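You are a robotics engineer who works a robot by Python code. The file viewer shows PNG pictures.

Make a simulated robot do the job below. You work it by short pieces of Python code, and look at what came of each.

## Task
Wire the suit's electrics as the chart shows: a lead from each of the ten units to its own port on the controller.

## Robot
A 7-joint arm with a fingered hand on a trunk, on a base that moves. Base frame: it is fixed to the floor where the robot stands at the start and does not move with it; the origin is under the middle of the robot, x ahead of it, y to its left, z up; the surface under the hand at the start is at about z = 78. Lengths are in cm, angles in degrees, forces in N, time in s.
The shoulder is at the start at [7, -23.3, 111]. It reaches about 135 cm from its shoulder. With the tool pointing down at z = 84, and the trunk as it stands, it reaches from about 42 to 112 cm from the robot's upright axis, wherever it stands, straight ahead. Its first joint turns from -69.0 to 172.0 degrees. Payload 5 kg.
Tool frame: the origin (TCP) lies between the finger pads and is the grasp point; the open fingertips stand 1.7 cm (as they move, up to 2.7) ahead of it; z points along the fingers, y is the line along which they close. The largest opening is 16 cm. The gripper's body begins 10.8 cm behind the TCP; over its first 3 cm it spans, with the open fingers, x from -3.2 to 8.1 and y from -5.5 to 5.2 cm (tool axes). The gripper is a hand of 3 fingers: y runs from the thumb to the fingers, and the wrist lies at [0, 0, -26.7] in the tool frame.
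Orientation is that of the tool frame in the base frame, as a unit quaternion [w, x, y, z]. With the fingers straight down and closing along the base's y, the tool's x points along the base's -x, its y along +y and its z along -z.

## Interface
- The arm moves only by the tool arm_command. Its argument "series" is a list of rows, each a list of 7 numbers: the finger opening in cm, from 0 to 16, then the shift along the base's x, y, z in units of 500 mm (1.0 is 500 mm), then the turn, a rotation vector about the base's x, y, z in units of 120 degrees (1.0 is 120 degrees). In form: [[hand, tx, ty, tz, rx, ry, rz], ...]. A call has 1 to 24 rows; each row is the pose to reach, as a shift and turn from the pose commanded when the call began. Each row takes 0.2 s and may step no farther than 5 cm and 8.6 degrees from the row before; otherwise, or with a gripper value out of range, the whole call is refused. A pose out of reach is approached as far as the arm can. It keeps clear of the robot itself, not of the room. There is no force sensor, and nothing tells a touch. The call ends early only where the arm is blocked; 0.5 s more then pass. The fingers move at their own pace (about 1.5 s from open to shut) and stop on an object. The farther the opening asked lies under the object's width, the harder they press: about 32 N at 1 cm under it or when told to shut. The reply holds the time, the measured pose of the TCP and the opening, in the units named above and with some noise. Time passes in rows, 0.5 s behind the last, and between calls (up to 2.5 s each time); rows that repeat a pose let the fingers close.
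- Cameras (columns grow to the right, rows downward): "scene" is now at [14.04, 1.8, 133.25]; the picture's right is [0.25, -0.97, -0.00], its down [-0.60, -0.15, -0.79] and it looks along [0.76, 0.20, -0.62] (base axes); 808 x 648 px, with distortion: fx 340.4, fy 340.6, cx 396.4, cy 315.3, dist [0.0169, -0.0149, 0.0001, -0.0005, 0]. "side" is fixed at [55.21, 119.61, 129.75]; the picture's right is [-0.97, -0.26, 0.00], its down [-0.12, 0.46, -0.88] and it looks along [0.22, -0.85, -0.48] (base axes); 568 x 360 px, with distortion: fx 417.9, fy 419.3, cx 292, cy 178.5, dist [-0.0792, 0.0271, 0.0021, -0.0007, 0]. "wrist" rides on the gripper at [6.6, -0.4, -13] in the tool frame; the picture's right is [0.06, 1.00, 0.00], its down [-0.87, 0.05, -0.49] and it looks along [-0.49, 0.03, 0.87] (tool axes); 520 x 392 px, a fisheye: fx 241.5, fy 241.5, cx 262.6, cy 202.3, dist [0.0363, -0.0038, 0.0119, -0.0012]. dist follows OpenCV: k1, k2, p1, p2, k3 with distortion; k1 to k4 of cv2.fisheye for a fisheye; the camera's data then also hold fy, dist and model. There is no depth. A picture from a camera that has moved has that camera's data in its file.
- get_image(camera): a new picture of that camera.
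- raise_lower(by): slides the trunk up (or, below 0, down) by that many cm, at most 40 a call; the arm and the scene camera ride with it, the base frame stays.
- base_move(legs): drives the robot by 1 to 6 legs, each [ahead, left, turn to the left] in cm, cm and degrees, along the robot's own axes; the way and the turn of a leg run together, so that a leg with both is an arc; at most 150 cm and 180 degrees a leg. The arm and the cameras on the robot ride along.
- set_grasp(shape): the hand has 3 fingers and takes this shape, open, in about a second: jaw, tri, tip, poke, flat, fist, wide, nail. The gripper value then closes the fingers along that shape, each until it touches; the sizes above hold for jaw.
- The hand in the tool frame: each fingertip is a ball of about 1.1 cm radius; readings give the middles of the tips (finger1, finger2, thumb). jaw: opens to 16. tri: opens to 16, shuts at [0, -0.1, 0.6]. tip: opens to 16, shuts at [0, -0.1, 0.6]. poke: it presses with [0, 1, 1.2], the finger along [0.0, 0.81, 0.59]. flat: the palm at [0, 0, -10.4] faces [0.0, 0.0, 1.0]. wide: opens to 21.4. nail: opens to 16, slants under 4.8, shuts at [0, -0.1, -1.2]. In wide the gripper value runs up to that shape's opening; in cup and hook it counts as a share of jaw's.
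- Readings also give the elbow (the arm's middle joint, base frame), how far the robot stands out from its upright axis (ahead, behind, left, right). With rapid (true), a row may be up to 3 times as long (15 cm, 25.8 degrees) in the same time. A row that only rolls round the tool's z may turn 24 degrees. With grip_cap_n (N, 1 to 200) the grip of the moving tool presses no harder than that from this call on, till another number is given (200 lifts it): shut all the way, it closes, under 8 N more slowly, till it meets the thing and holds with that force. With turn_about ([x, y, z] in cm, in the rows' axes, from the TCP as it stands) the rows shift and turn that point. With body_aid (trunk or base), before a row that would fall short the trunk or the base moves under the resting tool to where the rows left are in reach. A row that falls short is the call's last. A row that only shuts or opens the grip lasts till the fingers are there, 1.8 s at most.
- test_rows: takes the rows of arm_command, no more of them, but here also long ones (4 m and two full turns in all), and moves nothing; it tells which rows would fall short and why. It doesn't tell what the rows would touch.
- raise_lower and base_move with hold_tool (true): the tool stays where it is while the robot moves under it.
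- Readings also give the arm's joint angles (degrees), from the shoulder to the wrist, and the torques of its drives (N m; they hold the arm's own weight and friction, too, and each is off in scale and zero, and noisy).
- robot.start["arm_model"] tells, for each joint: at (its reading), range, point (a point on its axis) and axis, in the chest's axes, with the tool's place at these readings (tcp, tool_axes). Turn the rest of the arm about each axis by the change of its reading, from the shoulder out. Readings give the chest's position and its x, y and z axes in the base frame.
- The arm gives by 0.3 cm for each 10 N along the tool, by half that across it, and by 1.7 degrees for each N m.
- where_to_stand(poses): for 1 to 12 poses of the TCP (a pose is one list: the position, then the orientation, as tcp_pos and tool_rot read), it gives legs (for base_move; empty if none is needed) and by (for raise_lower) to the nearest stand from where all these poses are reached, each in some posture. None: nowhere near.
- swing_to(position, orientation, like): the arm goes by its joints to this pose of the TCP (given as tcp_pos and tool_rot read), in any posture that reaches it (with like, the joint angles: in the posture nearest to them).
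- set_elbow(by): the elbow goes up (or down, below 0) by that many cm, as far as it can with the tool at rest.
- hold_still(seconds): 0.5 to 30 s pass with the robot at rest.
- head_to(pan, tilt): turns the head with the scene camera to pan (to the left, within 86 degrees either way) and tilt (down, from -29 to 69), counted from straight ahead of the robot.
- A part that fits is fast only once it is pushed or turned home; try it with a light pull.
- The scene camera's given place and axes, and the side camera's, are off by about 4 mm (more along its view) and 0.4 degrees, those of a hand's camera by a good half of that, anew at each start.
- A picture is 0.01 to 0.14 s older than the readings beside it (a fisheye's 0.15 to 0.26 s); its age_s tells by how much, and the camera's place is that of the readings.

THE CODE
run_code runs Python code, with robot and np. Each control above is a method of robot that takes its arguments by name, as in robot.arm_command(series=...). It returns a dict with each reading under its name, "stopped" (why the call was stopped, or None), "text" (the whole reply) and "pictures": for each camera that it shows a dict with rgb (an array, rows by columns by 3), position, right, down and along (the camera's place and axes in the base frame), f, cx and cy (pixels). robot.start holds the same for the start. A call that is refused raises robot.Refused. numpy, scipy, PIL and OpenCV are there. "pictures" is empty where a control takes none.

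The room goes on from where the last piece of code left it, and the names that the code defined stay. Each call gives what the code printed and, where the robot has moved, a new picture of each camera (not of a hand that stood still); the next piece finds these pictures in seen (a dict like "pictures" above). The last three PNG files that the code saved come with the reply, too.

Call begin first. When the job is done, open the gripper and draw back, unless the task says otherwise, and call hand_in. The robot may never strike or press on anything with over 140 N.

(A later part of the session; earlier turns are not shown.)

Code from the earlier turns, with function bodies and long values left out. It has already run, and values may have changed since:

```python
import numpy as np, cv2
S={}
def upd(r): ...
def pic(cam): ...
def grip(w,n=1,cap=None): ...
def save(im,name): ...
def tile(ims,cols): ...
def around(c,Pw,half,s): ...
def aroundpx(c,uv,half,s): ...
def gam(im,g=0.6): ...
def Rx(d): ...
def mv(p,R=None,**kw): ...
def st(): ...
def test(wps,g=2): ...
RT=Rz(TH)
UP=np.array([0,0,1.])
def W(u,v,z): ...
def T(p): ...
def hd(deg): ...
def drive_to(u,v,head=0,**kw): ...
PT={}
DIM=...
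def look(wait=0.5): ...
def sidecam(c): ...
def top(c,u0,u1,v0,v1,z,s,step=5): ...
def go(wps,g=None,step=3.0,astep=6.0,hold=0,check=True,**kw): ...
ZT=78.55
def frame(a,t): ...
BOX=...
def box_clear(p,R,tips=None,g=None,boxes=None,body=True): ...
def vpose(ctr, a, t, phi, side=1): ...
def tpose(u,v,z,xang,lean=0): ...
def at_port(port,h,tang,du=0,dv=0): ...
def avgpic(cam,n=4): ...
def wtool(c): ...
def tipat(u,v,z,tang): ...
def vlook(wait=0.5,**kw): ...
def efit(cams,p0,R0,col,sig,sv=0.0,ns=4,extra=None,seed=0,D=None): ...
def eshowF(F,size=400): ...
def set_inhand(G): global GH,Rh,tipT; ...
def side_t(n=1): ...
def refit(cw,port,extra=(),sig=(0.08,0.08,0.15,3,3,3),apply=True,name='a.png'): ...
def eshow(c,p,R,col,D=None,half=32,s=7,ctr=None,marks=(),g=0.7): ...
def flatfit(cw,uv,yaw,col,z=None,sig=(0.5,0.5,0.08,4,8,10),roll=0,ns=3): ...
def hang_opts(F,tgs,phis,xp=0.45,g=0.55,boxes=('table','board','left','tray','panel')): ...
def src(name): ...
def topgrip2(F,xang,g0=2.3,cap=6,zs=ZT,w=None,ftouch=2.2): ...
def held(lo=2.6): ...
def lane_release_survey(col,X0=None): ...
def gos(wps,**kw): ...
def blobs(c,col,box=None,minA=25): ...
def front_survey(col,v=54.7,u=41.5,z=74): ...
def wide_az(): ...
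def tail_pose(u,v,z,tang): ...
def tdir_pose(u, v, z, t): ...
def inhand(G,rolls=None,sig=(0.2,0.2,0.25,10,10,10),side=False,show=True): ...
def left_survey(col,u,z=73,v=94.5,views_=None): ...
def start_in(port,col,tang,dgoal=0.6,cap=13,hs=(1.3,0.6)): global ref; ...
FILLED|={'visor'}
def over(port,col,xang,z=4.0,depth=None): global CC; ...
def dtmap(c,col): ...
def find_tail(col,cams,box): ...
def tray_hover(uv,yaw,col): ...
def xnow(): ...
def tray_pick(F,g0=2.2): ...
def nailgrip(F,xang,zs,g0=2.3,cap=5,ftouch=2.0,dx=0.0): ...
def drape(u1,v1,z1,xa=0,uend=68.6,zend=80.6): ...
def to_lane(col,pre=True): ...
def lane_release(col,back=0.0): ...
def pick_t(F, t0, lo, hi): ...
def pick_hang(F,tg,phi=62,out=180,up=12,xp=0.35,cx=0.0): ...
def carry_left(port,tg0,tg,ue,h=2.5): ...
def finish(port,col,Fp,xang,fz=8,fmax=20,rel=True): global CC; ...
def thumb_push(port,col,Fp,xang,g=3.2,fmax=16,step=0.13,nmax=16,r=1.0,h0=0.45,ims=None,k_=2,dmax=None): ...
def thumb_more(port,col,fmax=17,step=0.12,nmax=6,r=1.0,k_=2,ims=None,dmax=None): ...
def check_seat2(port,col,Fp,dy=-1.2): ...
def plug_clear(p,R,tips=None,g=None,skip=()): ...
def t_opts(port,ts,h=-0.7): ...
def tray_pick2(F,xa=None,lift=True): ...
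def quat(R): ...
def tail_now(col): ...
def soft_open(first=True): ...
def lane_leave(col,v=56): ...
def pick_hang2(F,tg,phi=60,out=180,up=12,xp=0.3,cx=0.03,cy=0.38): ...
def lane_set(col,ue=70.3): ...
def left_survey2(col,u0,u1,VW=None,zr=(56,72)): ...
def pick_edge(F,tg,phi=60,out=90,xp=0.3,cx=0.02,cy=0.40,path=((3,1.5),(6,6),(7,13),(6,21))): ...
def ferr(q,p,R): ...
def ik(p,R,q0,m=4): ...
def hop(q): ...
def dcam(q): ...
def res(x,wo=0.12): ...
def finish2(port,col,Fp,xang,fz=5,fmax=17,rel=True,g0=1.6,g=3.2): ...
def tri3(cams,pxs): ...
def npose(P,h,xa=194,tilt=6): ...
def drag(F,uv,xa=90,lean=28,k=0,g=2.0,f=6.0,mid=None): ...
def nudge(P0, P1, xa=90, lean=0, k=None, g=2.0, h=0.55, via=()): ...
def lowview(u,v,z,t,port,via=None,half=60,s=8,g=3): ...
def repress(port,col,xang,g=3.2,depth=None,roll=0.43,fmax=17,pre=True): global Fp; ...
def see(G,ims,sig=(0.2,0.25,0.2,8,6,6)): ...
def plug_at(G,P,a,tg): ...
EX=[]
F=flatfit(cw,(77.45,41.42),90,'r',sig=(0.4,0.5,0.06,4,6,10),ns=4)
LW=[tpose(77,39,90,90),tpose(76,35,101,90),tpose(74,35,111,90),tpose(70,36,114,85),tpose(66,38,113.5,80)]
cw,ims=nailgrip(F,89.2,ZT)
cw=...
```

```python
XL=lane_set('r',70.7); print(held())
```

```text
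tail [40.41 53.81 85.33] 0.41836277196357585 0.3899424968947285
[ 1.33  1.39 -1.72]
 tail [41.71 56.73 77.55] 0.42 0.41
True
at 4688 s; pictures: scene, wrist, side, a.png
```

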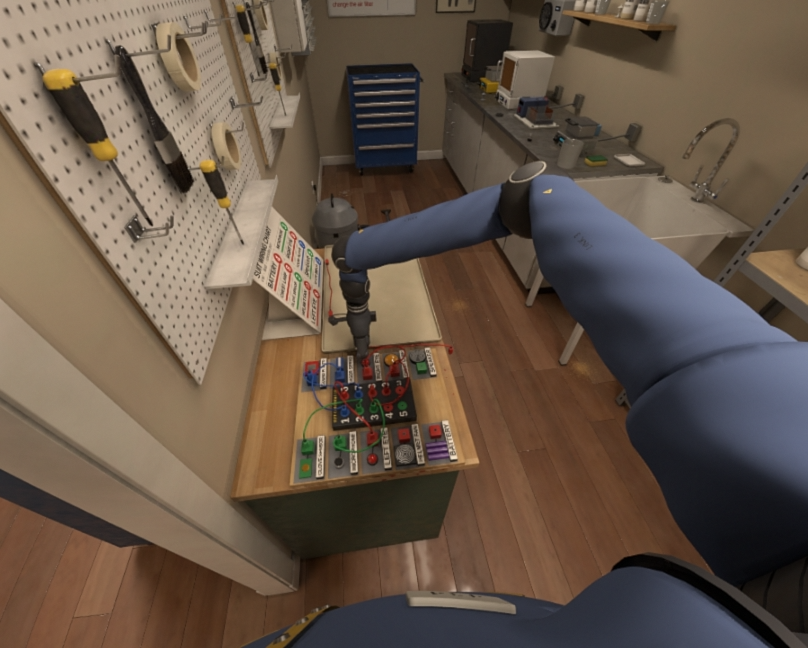

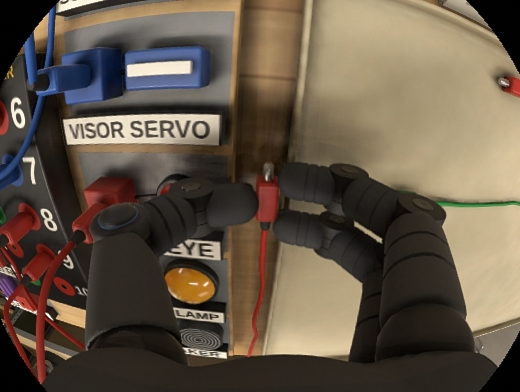

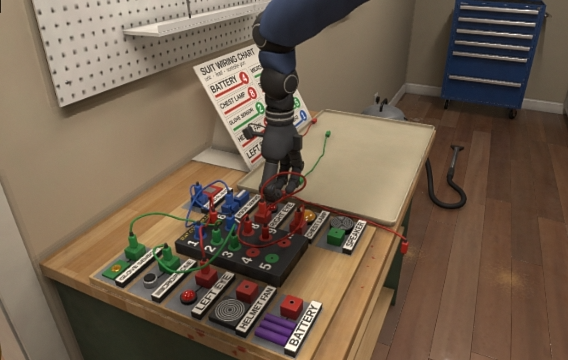

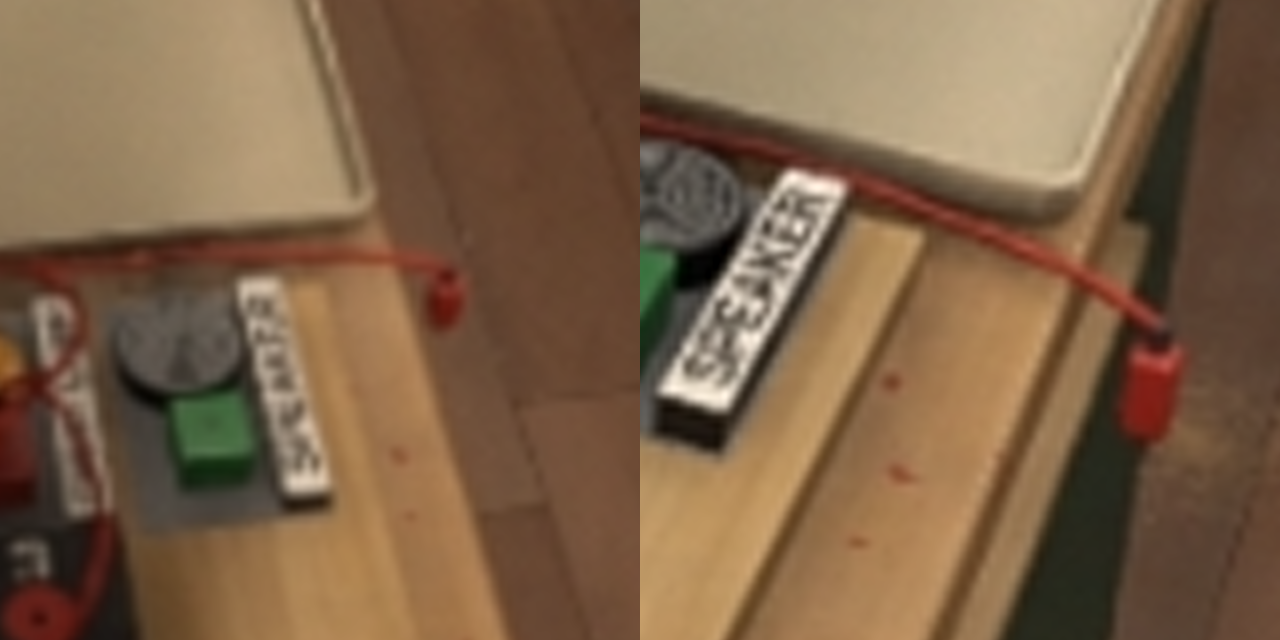

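```python
soft_open(); F=lane_leave('r')
print(T(F['p']),T(F['R'][:,0])); hang_opts(F,(170,180,190,200,210),(55,59),xp=0.35)
```

```text
g 1.20 [ 1.55  1.58 -1.66]
 g 1.52 [ 1.78  1.77 -1.98]
 g 1.85 [ 1.97  1.9  -2.23]
 g 2.20 [ 2.19  2.08 -2.25]
(250.0, 197.0) 8.468600273132324 [41.2  54.51 74.98]
 plug [41.5  54.57 75.1 ] a [ 0.   -0.01 -1.  ] w [-0.2  -0.98  0.01] [138, 145, 149] rms 0.25 sd [0.06 0.04 0.05 1.39 0.46 0.27] [337, 336, 336, 336, 305]
[41.5  54.57 75.1 ] [ 0.   -0.01 -1.  ]
170 roll 1 [(55, 0.12, 0.0, 0.1), (59, 0.08, 0.0, 0.12)]
180 roll 11 [(55, 0.47, -0.02, 0.13), (59, 0.39, 0.0, 0.15)]
190 roll 21 [(55, 0.8, -0.02, 0.24), (59, 0.7, 0.02, 0.27)]
200 roll 31 [(55, 0.74, 0.02, 0.35), (59, 0.72, 0.04, 0.37)]
210 roll 41 [(55, 0.35, 0.0, 0.4), (59, 0.33, 0.02, 0.42)]
at 4714 s; pictures: scene, wrist, side, b.png, a.png
```

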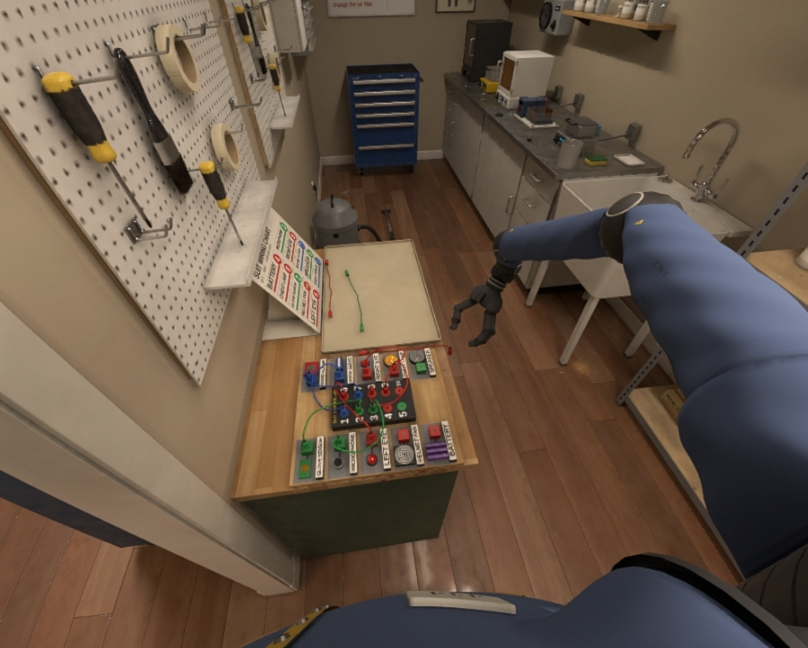

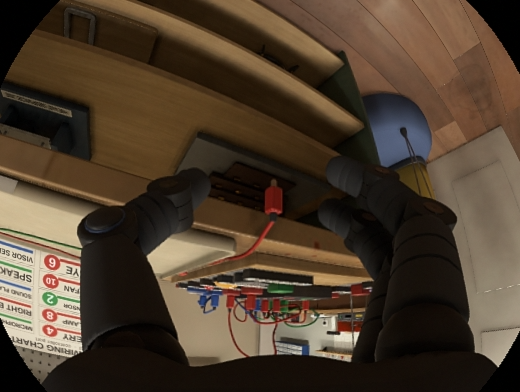

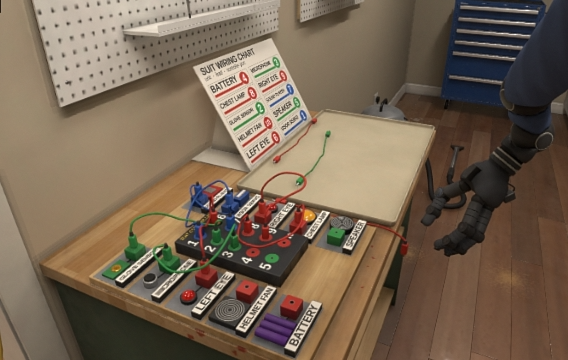

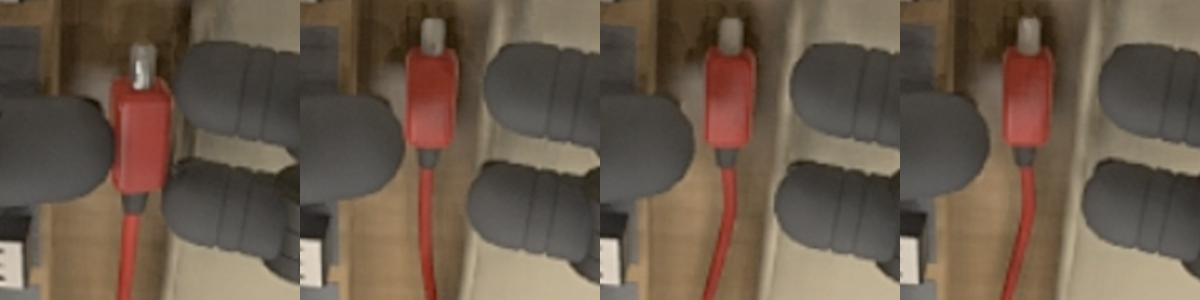

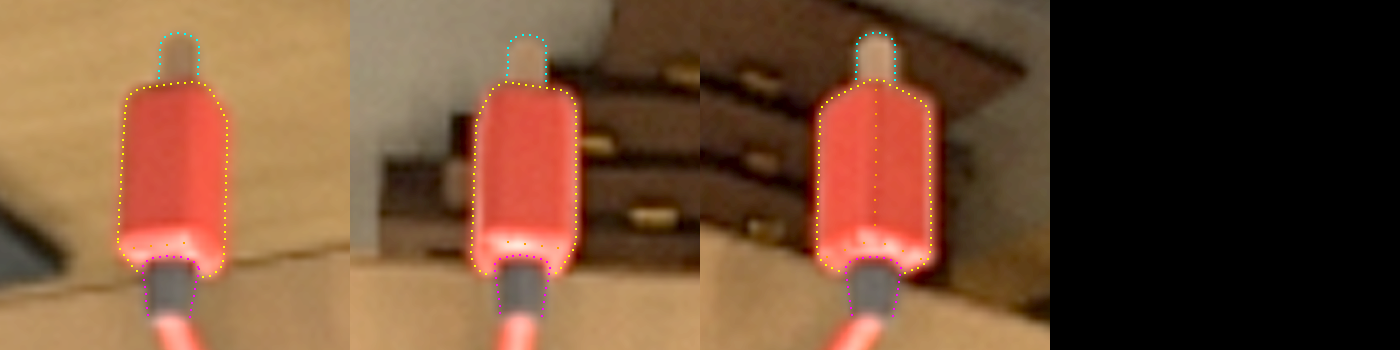

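```python
G=pick_hang2(F,195,phi=56,xp=0.4,cx=0.01,cy=0.29); st()
t_opts('batt',(180,195,208,220))
```

```text
refit [41.38 54.49 75.2 ] [ 0.01 -0.   -1.  ] [-0.21 -0.98 -0.  ] [179, 139, 144, 150] 0.24
 in hand [0.21 0.25 0.95] a [0.53 0.   0.85] w [ 0.39 -0.89 -0.24] [200] rms 0.19 [(np.float64(156.0), 0.0, 0.0), (np.float64(155.9), 0.0, 0.0), (np.float64(155.9), 0.0, 0.0)]
 want [0.23 0.29 0.88]
1.7 [ 1.9   1.83 -2.14]
1.2 [ 1.59  1.75 -1.83]
0.7 [ 1.21  1.52 -1.36]
0.0 [ 1.21  1.52 -1.36]
[ 1.01  1.52 -1.32]
 in hand [0.28 0.36 0.83] a [0.52 0.03 0.86] w [ 0.46 -0.85 -0.24] [96] rms 0.22 [(np.float64(66.2), 0.0, 0.0), (np.float64(66.1), 0.01, 0.1), (np.float64(65.9), 0.02, 0.2), (np.float64(65.8), 0.02, 0.1), (np.float64(65.7), 0.02, 0.1)]
 in hand [0.2  0.31 0.72] a [0.41 0.02 0.91] w [ 0.4  -0.9  -0.16] [101] [84, 75, 70, 65] [ 1.01  1.52 -1.32]
 tipT [1.11 0.35 2.74] axis [0.41 0.02 0.91] t [ 0.91 -0.01 -0.41]
t 4730.8 p [51.14 46.55 88.12] err [0.04 0.12 0.02] [-0.03 -0.07  0.16] q [  87.4   43.6 -115.8   77.4  -48.3   35.6  -65.1] g 0.72
180 {'leye': 12.75, 'p9': 13.44, 'p3': 14.12} {'board': 2.72, 'left': 0.97, 'right': 12.45}
195 {'p9': 12.19, 'leye': 13.15, 'p3': 13.76} {'board': 2.72, 'left': 0.97, 'right': 12.1}
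208 {'p9': 11.12, 'p3': 13.02, 'leye': 13.28} {'board': 2.72, 'left': 0.97, 'right': 12.06}
220 {'p9': 10.32, 'p3': 11.94, 'leye': 12.99} {'board': 2.72, 'left': 0.97, 'right': 12.25}
at 4731 s; pictures: scene, wrist, side, a.png
```

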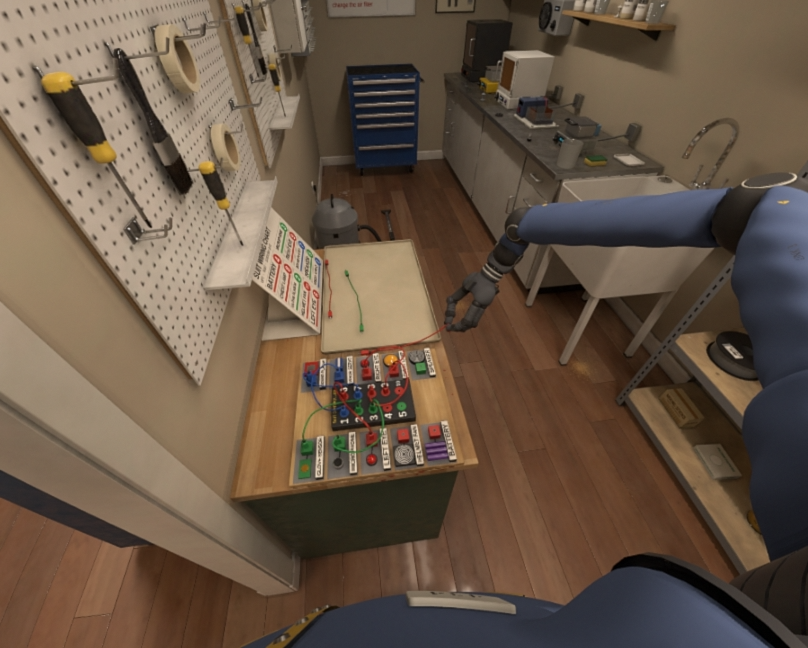

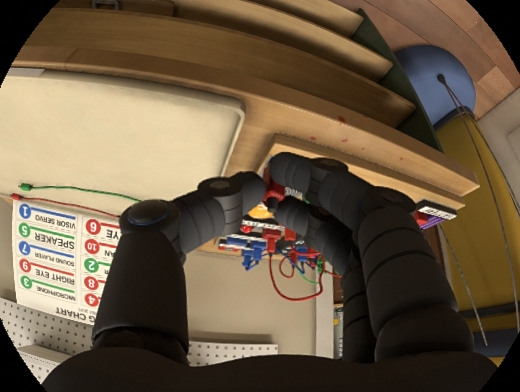

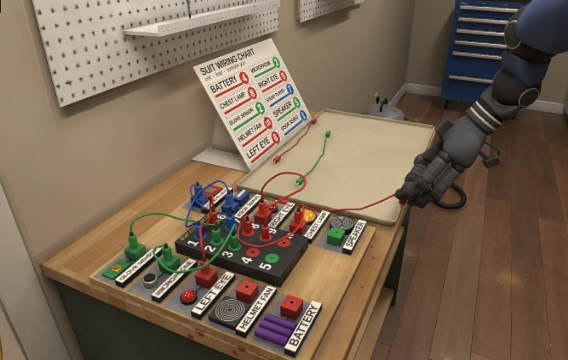

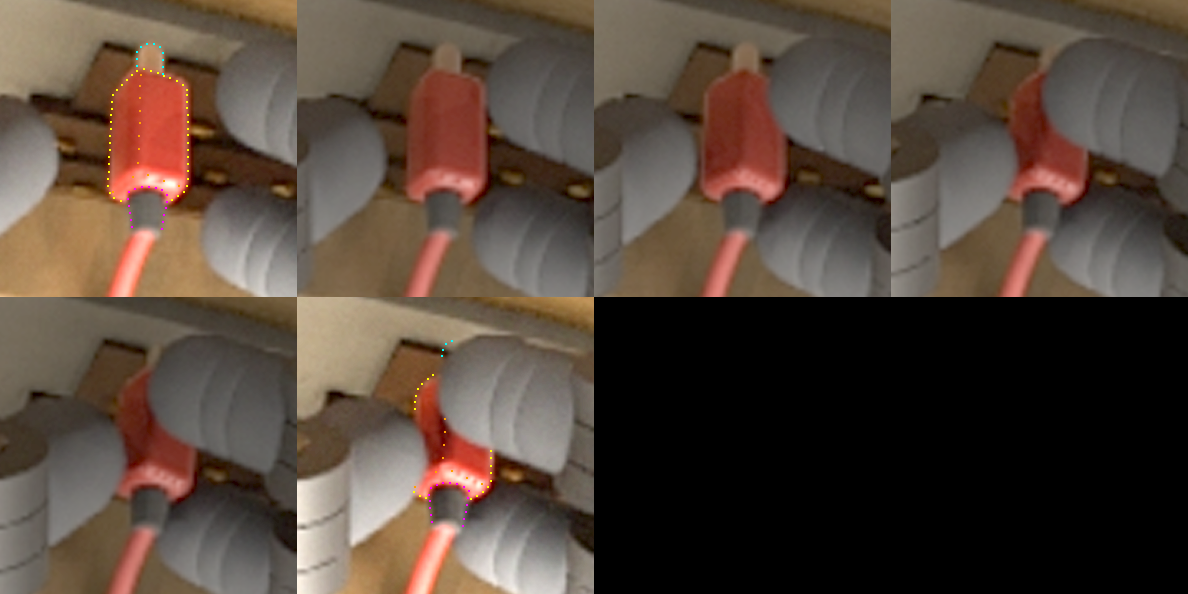

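```python
G['p']=np.array([0.28,0.36,0.83]); G['R']=frame(np.array([0.52,0.03,0.86]),np.cross([0.52,0.03,0.86],[0.46,-0.85,-0.24])); set_inhand(G)
def carry_a(tg0,tg):
    gos([tipat(48,54.5,98,tg0),tipat(55,54.0,110,tg0),tipat(54,53,119,tg0)],step=1.5); upd(robot.hold_still(seconds=1.5)); assert held(1.6)
    gos([tipat(48,55,119,tg)],step=1.2); upd(robot.hold_still(seconds=2))
    return inhand(GH)
G=carry_a(195,208); st()
print(test([tipat(48,72,119,208)]))
```

```text
tipT [1.43 0.43 2.73] axis [0.52 0.03 0.86] t [ 0.86 -0.02 -0.52]
 in hand [0.17 0.3  0.92] a [0.45 0.02 0.89] w [ 0.53 -0.81 -0.25] [98] [81, 77, 69, 58] [ 1.01  1.52 -1.32]
 tipT [1.17 0.35 2.9 ] axis [0.45 0.02 0.89] t [ 0.89 -0.01 -0.45]
t 4744.6 p [ 56.14  45.89 122.15] err [-0.2  -0.06  0.06] [ 0.02  0.2  -0.01] q [ 113.2   40.6 -114.4   84.9  -69.8   46.8  -68.4] g 0.71
every row is in reach
fingertips at the last pose, as now bent (base frame): [[57.6, 63.3, 120.9], [60.1, 64.6, 122.2], [59.6, 61.5, 121.8]]
at 4745 s; pictures: scene, wrist, side
```

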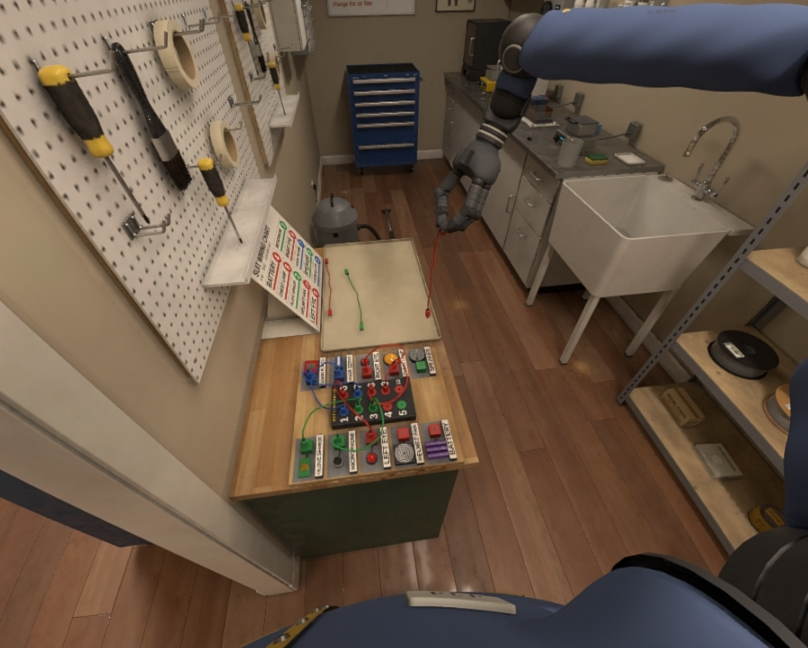

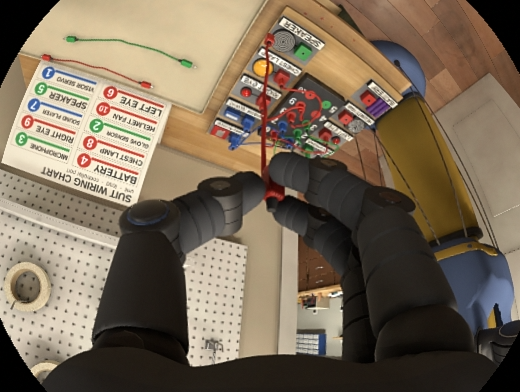

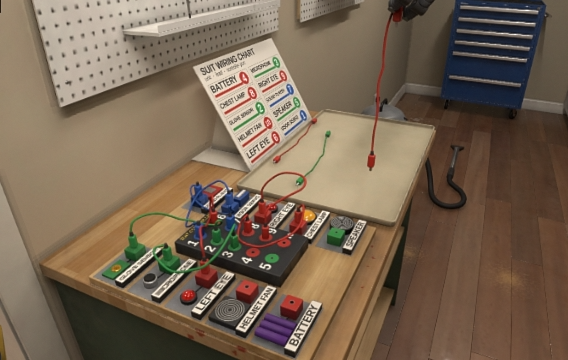

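```python
def carry_b(port,tg,ue,h=2.5):
    gos([tipat(49,72,119,tg)],step=1.3)
    drive_to(73,153,-90,hold_tool=True); S['off']=np.zeros(3); assert held(1.6)
    gos([tipat((49+ue)/2,86,119,tg),tipat(ue,97,115,tg)],step=1.3,astep=3); upd(robot.hold_still(seconds=4))
    gos([tipat(ue,97,93,tg)],step=1.6); upd(robot.hold_still(seconds=1)); print(S['r']['fingertips']); u,v,z=PT[port]
    gos([tipat(ue,93,90,tg),tipat((ue+u)/2,(93+v)/2,z+5,tg),at_port(port,h,tg)],step=1.2,astep=3); upd(robot.hold_still(seconds=0.6))
    G=inhand(GH,side=True); G=refit(S['cw'],port,name='b.png'); st()
    save(tile([gam(around(sidecam(avgpic('side',2)[0]),W(*PT[port])+UP*3,50,6),0.7),gam(aroundpx(S['cw'],(270,170),100,3),0.7)],2),'c.png'); return G
G=carry_b('batt',208,56)
```

```text
base [ 73.25 153.19   0.  ] -90.4 tcp [ 48.36  71.62 122.08]
[[1.49, 0.78, 0.53], [-1.51, 1.39, 0.71], [0.01, -1.23, 0.45]]
 in hand [0.28 0.28 0.99] a [ 0.5  -0.01  0.86] w [ 0.69 -0.6  -0.41] [79, 7] [69, 68, 67, 66] [ 0.78  1.39 -1.23]
 tipT [1.4  0.25 2.91] axis [ 0.5  -0.01  0.86] t [ 0.86  0.01 -0.5 ]
 fit [0.28 0.28 0.99] [ 0.51 -0.01  0.86] [81, 7] rms 0.21 [0.03 0.01 0.06 2.41 0.75 0.86] [(np.float64(69.9), 0.0, 0.0), (np.float64(69.8), 0.0, 0.0)] dv [ 0.01 -0.   -0.  ]
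 tipT [1.4  0.25 2.9 ] axis [ 0.51 -0.01  0.86] t [ 0.86  0.01 -0.51]
t 4773.1 p [67.14 73.73 87.71] err [-0.04  0.02  0.01] [-0.12  0.09 -0.23] q [  88.5   45.1 -115.4   99.6  -51.    17.7  -62.8] g 0.33
at 4774 s; pictures: scene, wrist, side, b.png, c.png
```

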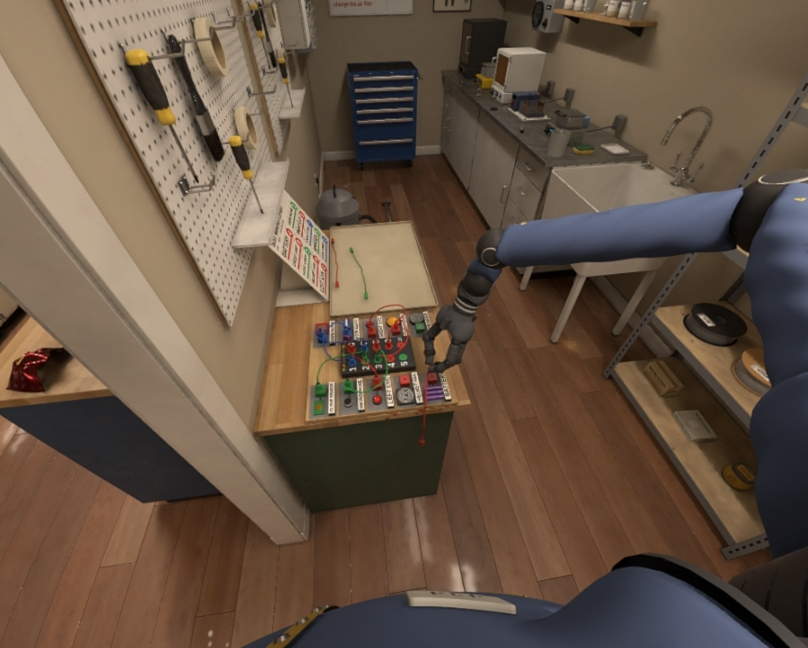

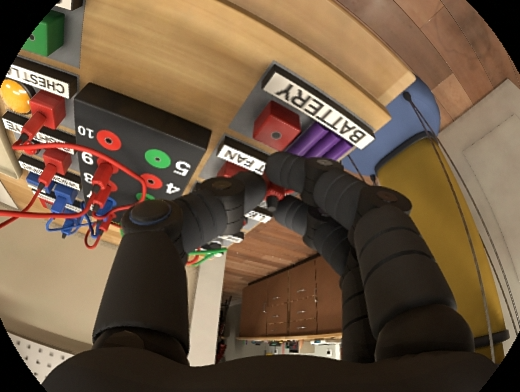

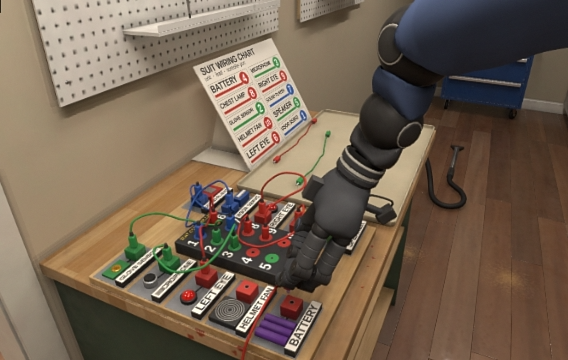

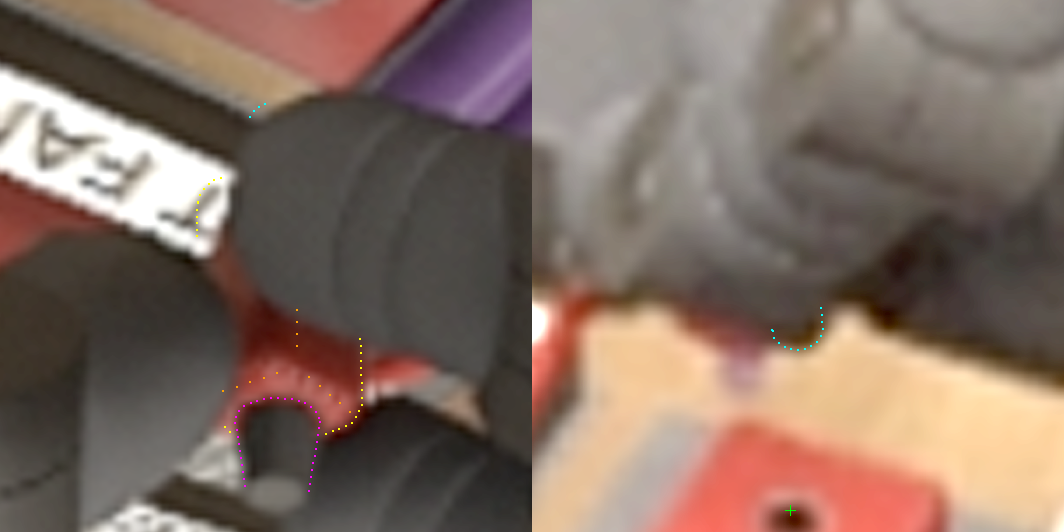

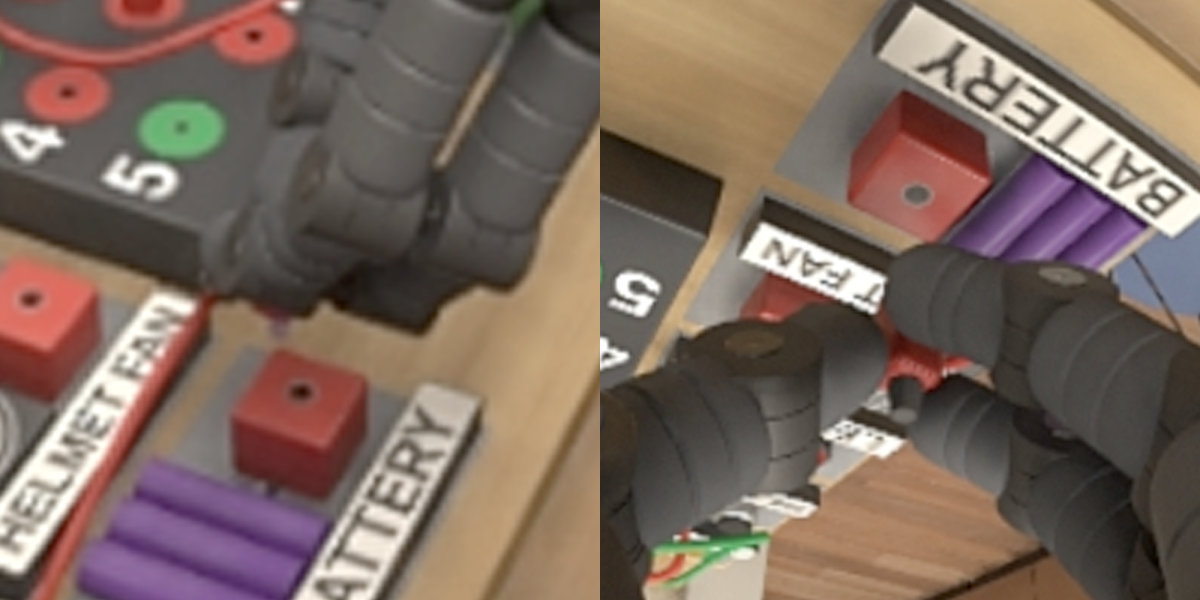

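```python
grip(0,1,cap=5)
def multi(port,ts,p0,a0,h=2.5,sig=(0.25,0.15,0.3,10,7,7),col='r'):
    global EX
    EX=[];WV=[]
    for t in ts:
        if t is not None: mv(*at_port(port,h,t),step=0.9,astep=4); upd(robot.hold_still(seconds=0.5))
        cw=vlook(); EX.append(side_t(2)); WV.append(wtool(cw)); print(S['tips'][:,1])
    S['cw']=cw; a0=np.array(a0,float); a0/=np.linalg.norm(a0); out=[]
    for ro in (0,22,45,67):
        out.append(efit(WV+EX,np.array(p0,float),frame(a0,np.array([0,1.,0]))@Rx(ro),col,sig,sv=[0]*len(WV)+[0.04]*len(EX),ns=2))
    out.sort(key=lambda F:-F['score'])
    for G in out: print(G['p'],G['R'][:,0],G['R'][:,1],G['n'],'%.1f'%G['score'],G['p']+G['R'][:,0]*(DIM[col]['L']/2+DIM[col]['tip']))
    G=out[0]; n=len(WV)
    save(tile([eshow(c,G['p'],G['R'],col,half=38,s=5,ctr=(270,180)) for c in WV]+[eshow(c,G['p']+G['dv'][n+i],G['R'],col,half=19,s=10) for i,c in enumerate(EX)],n),'a.png'); return G
G=multi('batt',(None,235),(-0.1,0.35,1.55),(0.52,0.05,0.85))
```

```text
[ 0.89  1.39 -1.23]
[ 0.89  1.39 -1.23]
[-0.03  0.39  1.59] [0.5  0.01 0.87] [ 0.81  0.33 -0.48] [73, 68, 17, 24] 144.7 [1.09 0.41 3.51]
[-0.02  0.4   1.6 ] [0.51 0.02 0.86] [ 0.78  0.41 -0.47] [74, 68, 19, 23] 143.6 [1.11 0.44 3.51]
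[-0.01  0.41  1.61] [0.53 0.02 0.85] [ 0.58  0.72 -0.38] [67, 71, 18, 30] 142.3 [1.17 0.47 3.5 ]
[-0.02  0.41  1.6 ] [0.52 0.02 0.85] [ 0.45  0.84 -0.3 ] [58, 66, 16, 27] 134.8 [1.13 0.46 3.5 ]
at 4779 s; pictures: scene, wrist, side, a.png
```

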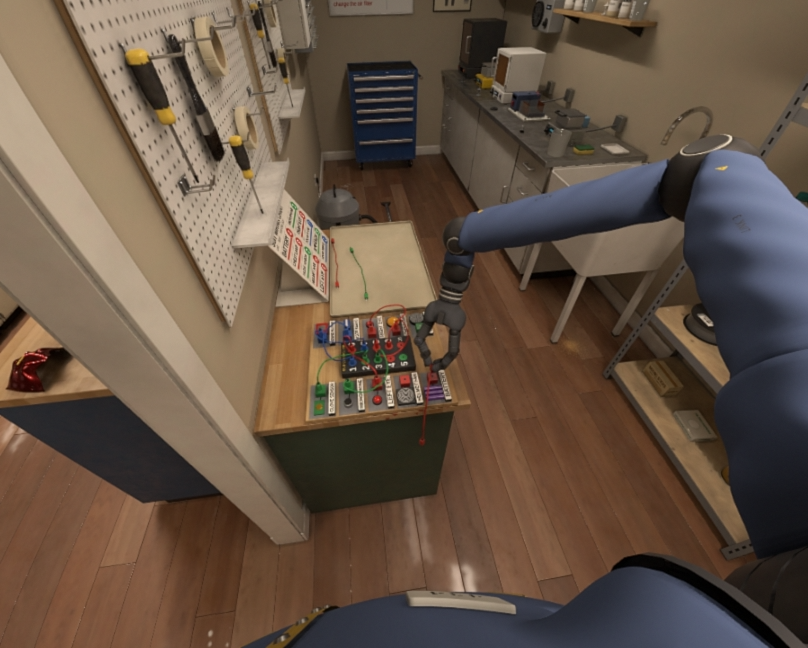

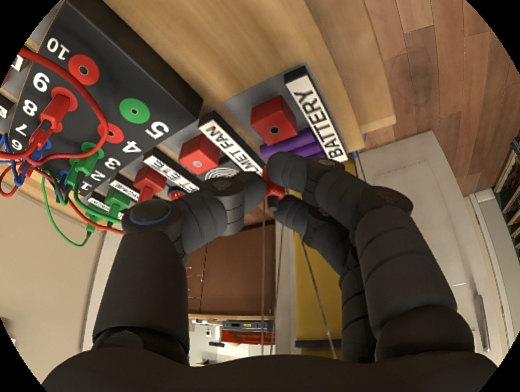

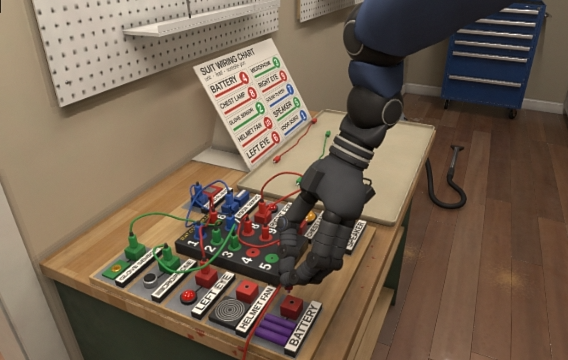

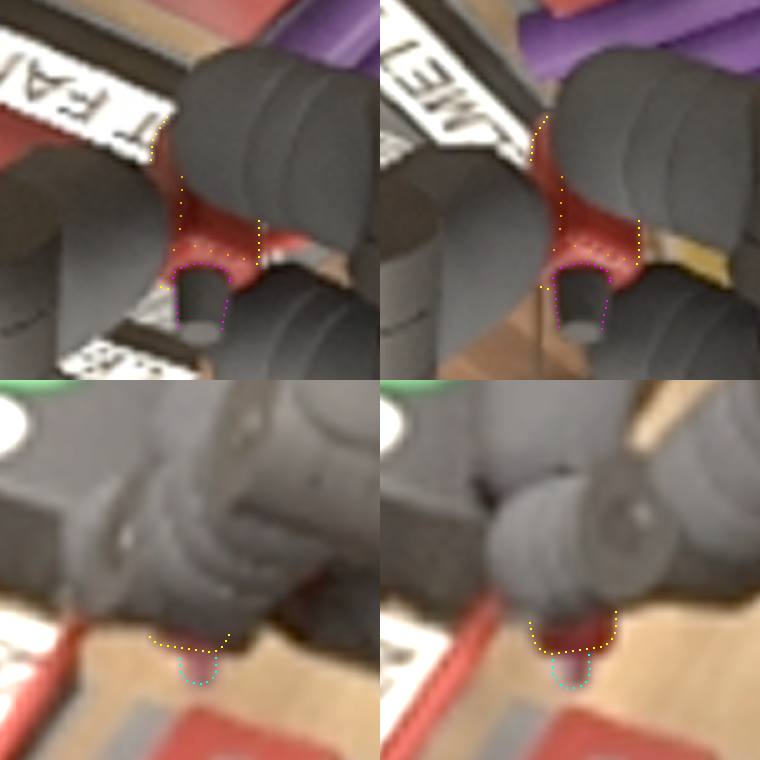

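```python
set_inhand(G); Fp,log=start_in('batt','r',222,dgoal=0.7,cap=10); print(log)
```

```text
tipT [1.09 0.41 3.51] axis [0.5  0.01 0.87] t [ 0.87 -0.01 -0.5 ]
 fit [-0.02  0.4   1.61] [0.51 0.01 0.86] [68, 23] rms 0.23 [0.03 0.01 0.05 2.43 0.74 1.35] [(np.float64(66.4), 0.0, 0.0), (np.float64(66.3), 0.0, 0.1)] dv [0.01 0.01 0.01]
 tipT [1.11 0.42 3.52] axis [0.51 0.01 0.86] t [ 0.86 -0.01 -0.51]
 fit [-0.02  0.39  1.57] [0.5  0.01 0.87] [78, 14] rms 0.25 [0.03 0.01 0.06 1.88 0.59 1.17] [(np.float64(63.1), 0.0, 0.0), (np.float64(63.0), 0.0, 0.0)] dv [0.01 0.01 0.  ]
 tipT [1.08 0.42 3.5 ] axis [0.5  0.01 0.87] t [ 0.87 -0.01 -0.5 ]
  vservo [-0.02 -0.04 -0.05] [ 0.01 -0.1  -0.51] 24
  vservo [ 0.05 -0.02  0.03] [ 0.04 -0.2  -0.52] 23
  vservo [-0.08  0.01 -0.  ] [ 0.05 -0.13 -0.5 ] 24
  d 0.07 F 0.9 [ 0.04 -0.02] [ 0.89  1.39 -1.23]
  d 0.16 F 2.5 [-0.04 -0.03] [ 0.89  1.39 -1.23]
  d 0.23 F 3.6 [-0.01  0.03] [ 0.89  1.39 -1.23]
  d 0.39 F 5.3 [-0.01  0.03] [ 0.89  1.39 -1.23]
  d 0.50 F 4.2 [0.03 0.04] [ 0.89  1.39 -1.23]
  depth 0.43 axis [-0.   -0.02 -1.  ] n [-0.24  0.97 -0.02] [78, 3] sdz 0.04
  depth 0.45 axis [ 0.02 -0.02 -1.  ] n [-0.27  0.96 -0.02] [70, 5] sdz 0.04
     F 6.2 tool z 3.07 [ 0.79  1.39 -1.13]
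  depth 0.51 axis [ 0.02  0.01 -1.  ] n [-0.35  0.94  0.01] [64, 4] sdz 0.05
     F 9.1 tool z 2.93 [ 0.68  1.39 -1.13]
  depth 0.73 axis [-0.02  0.02 -1.  ] n [-0.36  0.93  0.02] [56, 2] sdz 0.05
     F 8.0 tool z 2.73 [ 0.68  1.39 -1.13]
[(np.float64(0.4529578722706029), 6.202808489337898), (np.float64(0.5114694073432426), 9.087851121074012), (np.float64(0.7261594563382952), 8.046312861537483)]
at 4807 s; pictures: scene, wrist, side, b.png, a.png
```

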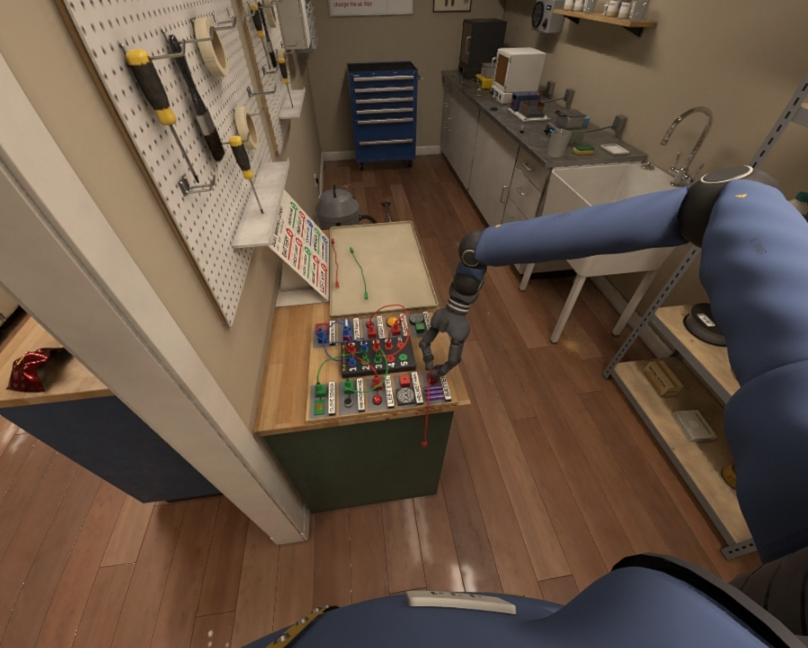

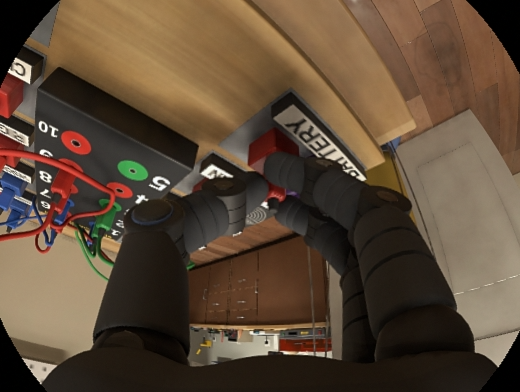

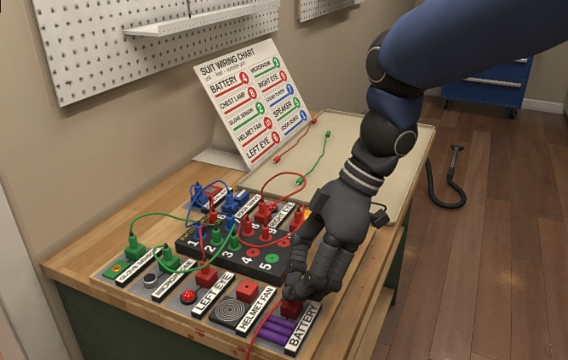

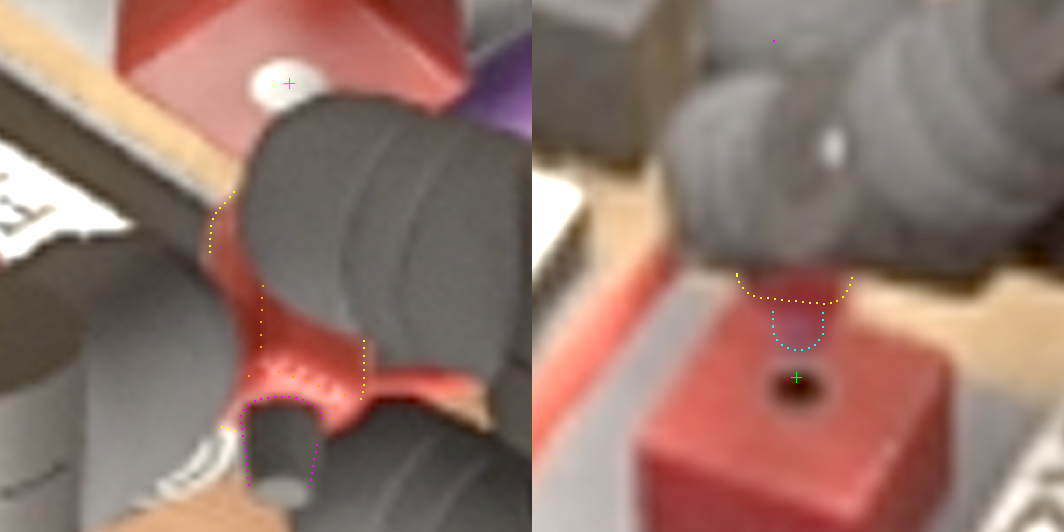

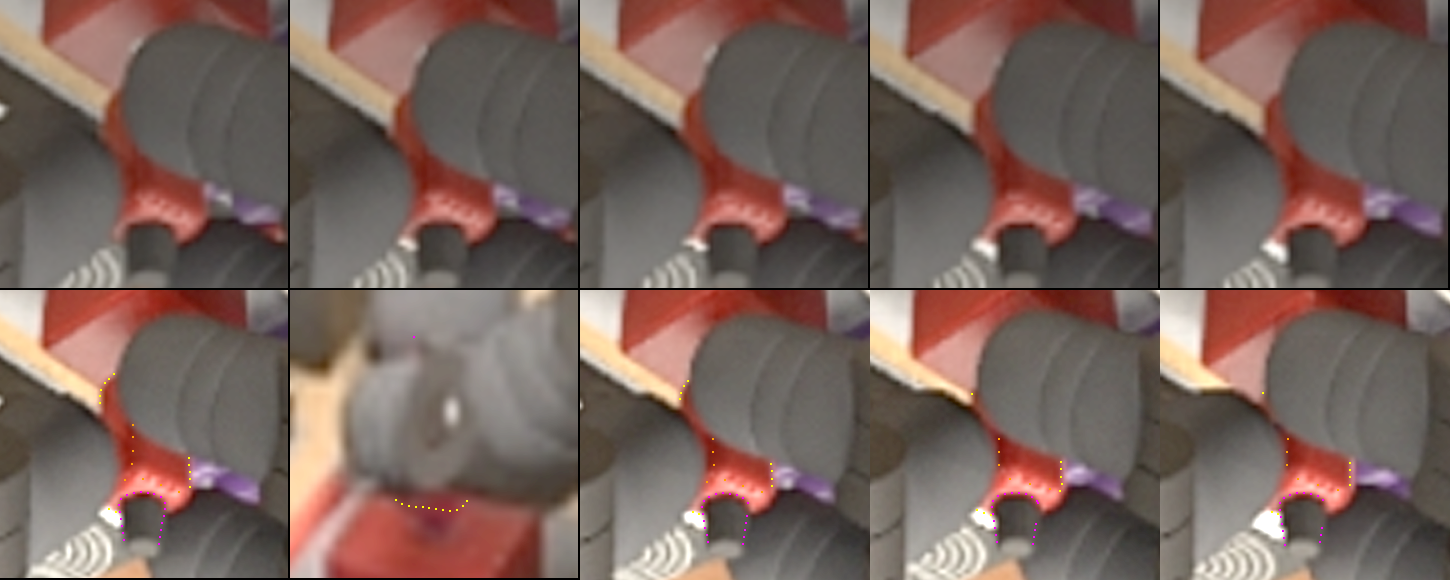

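```python
F_,log=finish2('batt','r',Fp,222,fz=8,g0=2.0,fmax=16)
```

```text
depth 0.77 axis [-0.03  0.02 -1.  ] n [-0.27  0.96  0.03] [84, 20] sdz 0.07
  depth 0.76 axis [-0.03  0.05 -1.  ] n [0.07 1.   0.05] [74, 16] sdz 0.09
  depth 0.92 axis [-0.05  0.05 -1.  ] n [-0.87  0.49  0.06] [76, 16] sdz 0.08
  d 0.42 F -0.2 [ 0.12 -0.15] [ 0.02 -2.77  0.47]
  d 0.45 F 1.8 [ 0.21 -0.19] [-0.01 -2.84  0.38]
  d 0.53 F 4.5 [ 0.16 -0.08] [-0.02 -2.81  0.45]
  d 0.64 F 7.7 [ 0.01 -0.07] [-0.01 -2.74  0.51]
  d 0.72 F 9.4 [ 0.02 -0.13] [ 0.07 -2.85  0.53]
  d 0.91 F 7.7 [ 0.16 -0.03] [-0.04 -2.9   0.64]
  d 0.95 F 11.3 [0.14 0.03] [-0.08 -2.94  0.59]
  d 0.79 F 14.7 [-0.04  0.02] [-0.04 -2.82  0.46]
  d 0.82 F 16.4 [-0.05 -0.  ] [-0.05 -2.72  0.43]
  depth 1.03 axis [ 0.01 -0.02 -1.  ] n [-0.18  0.98 -0.02] [84, 14] sdz 0.10
  depth 0.96 axis [ 0.02 -0.01 -1.  ] n [-0.07  1.   -0.01] [80, 14] sdz 0.10
  depth 0.94 axis [ 0.01 -0.01 -1.  ] n [ 0.67  0.75 -0.  ] [74, 13] sdz 0.11
[70, 62, 59]
at 4833 s; pictures: scene, wrist, side, a.png, b.png
```

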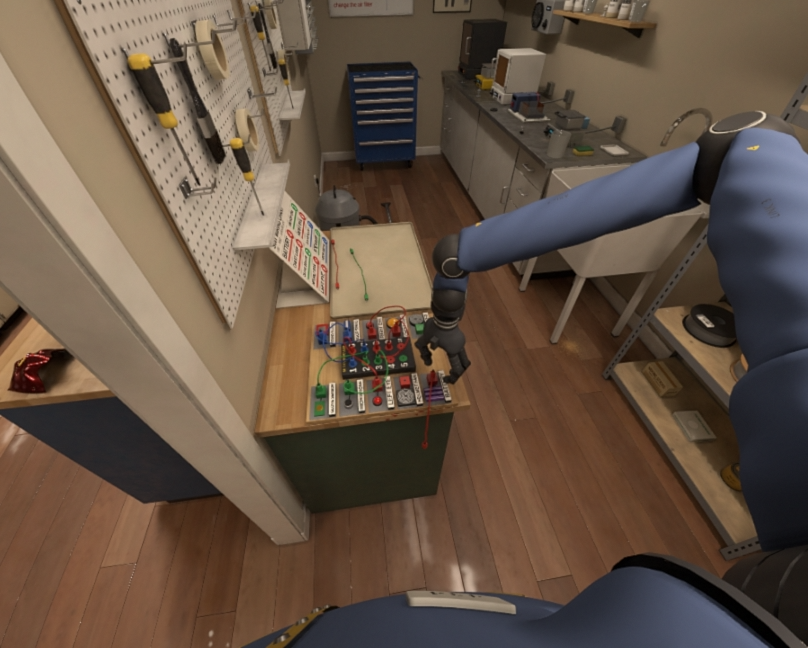

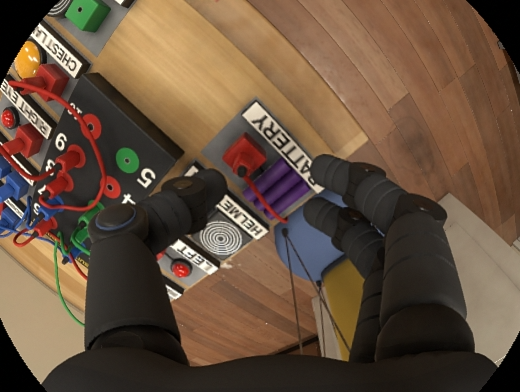

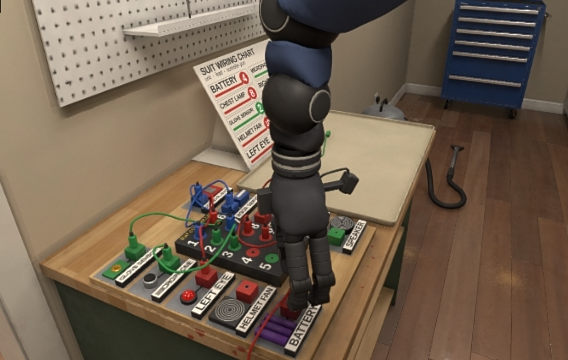

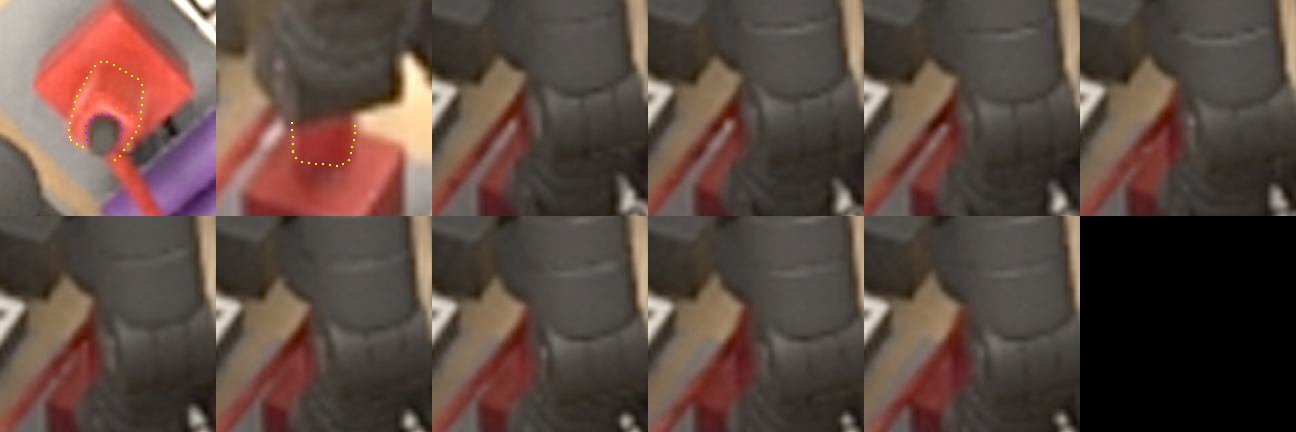

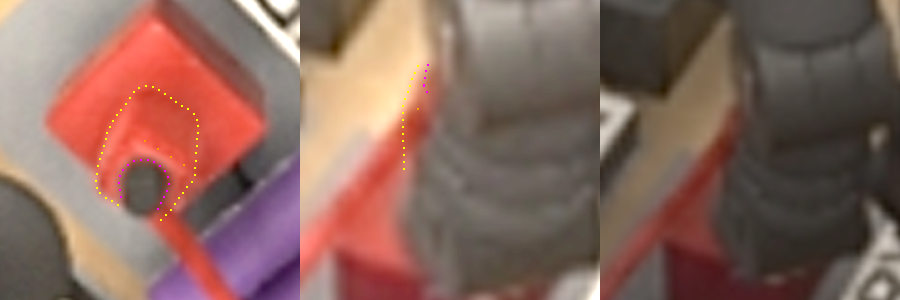

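```python
FILLED.add('batt')
gos([(S['cp']+UP*10,S['cR']),tpose(50,96,100,160)],g=6,step=2.5,astep=5)
cs_=pic('scene'); cd=sidecam(pic('side')); XL,s,sd=find_tail('r',[cs_,cd],[(51,61),(93,96),(56,72)]); print(XL,s,sd); st()
save(tile([gam(around(cd,W(*PT['batt'])+UP*1.5,25,8),0.7),gam(around(cs_,W(56,92,72),50,4),0.7)],2),'a.png')
X=W(XL[0],94.3,63)
VW=[(150,52,(-5,4,2.5)),(132,54,(-4,5.5,2.5)),(115,54,(-2.5,6,3))]
print(test([tpose(XL[0]-6,103,92,140)]+[vpose(X+RT@np.array(o,float),-UP,hd(t),ph) for t,ph,o in (VW[1],VW[0],VW[2])]))
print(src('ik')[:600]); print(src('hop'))
```

```text
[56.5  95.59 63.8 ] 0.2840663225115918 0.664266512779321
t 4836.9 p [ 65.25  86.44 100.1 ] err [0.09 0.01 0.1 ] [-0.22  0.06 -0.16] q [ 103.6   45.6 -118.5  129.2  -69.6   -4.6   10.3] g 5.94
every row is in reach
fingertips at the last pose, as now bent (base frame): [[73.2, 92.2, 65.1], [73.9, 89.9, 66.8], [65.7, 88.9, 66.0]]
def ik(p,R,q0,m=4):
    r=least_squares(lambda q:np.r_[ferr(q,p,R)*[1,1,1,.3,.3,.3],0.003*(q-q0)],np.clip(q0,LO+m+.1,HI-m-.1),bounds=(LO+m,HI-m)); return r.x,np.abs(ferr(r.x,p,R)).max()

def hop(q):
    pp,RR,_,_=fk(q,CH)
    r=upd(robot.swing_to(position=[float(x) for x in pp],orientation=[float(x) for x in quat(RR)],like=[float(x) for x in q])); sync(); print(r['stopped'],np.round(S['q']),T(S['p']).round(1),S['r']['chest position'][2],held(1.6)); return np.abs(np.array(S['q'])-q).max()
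at 4837 s; pictures: scene, wrist, side, a.png
```

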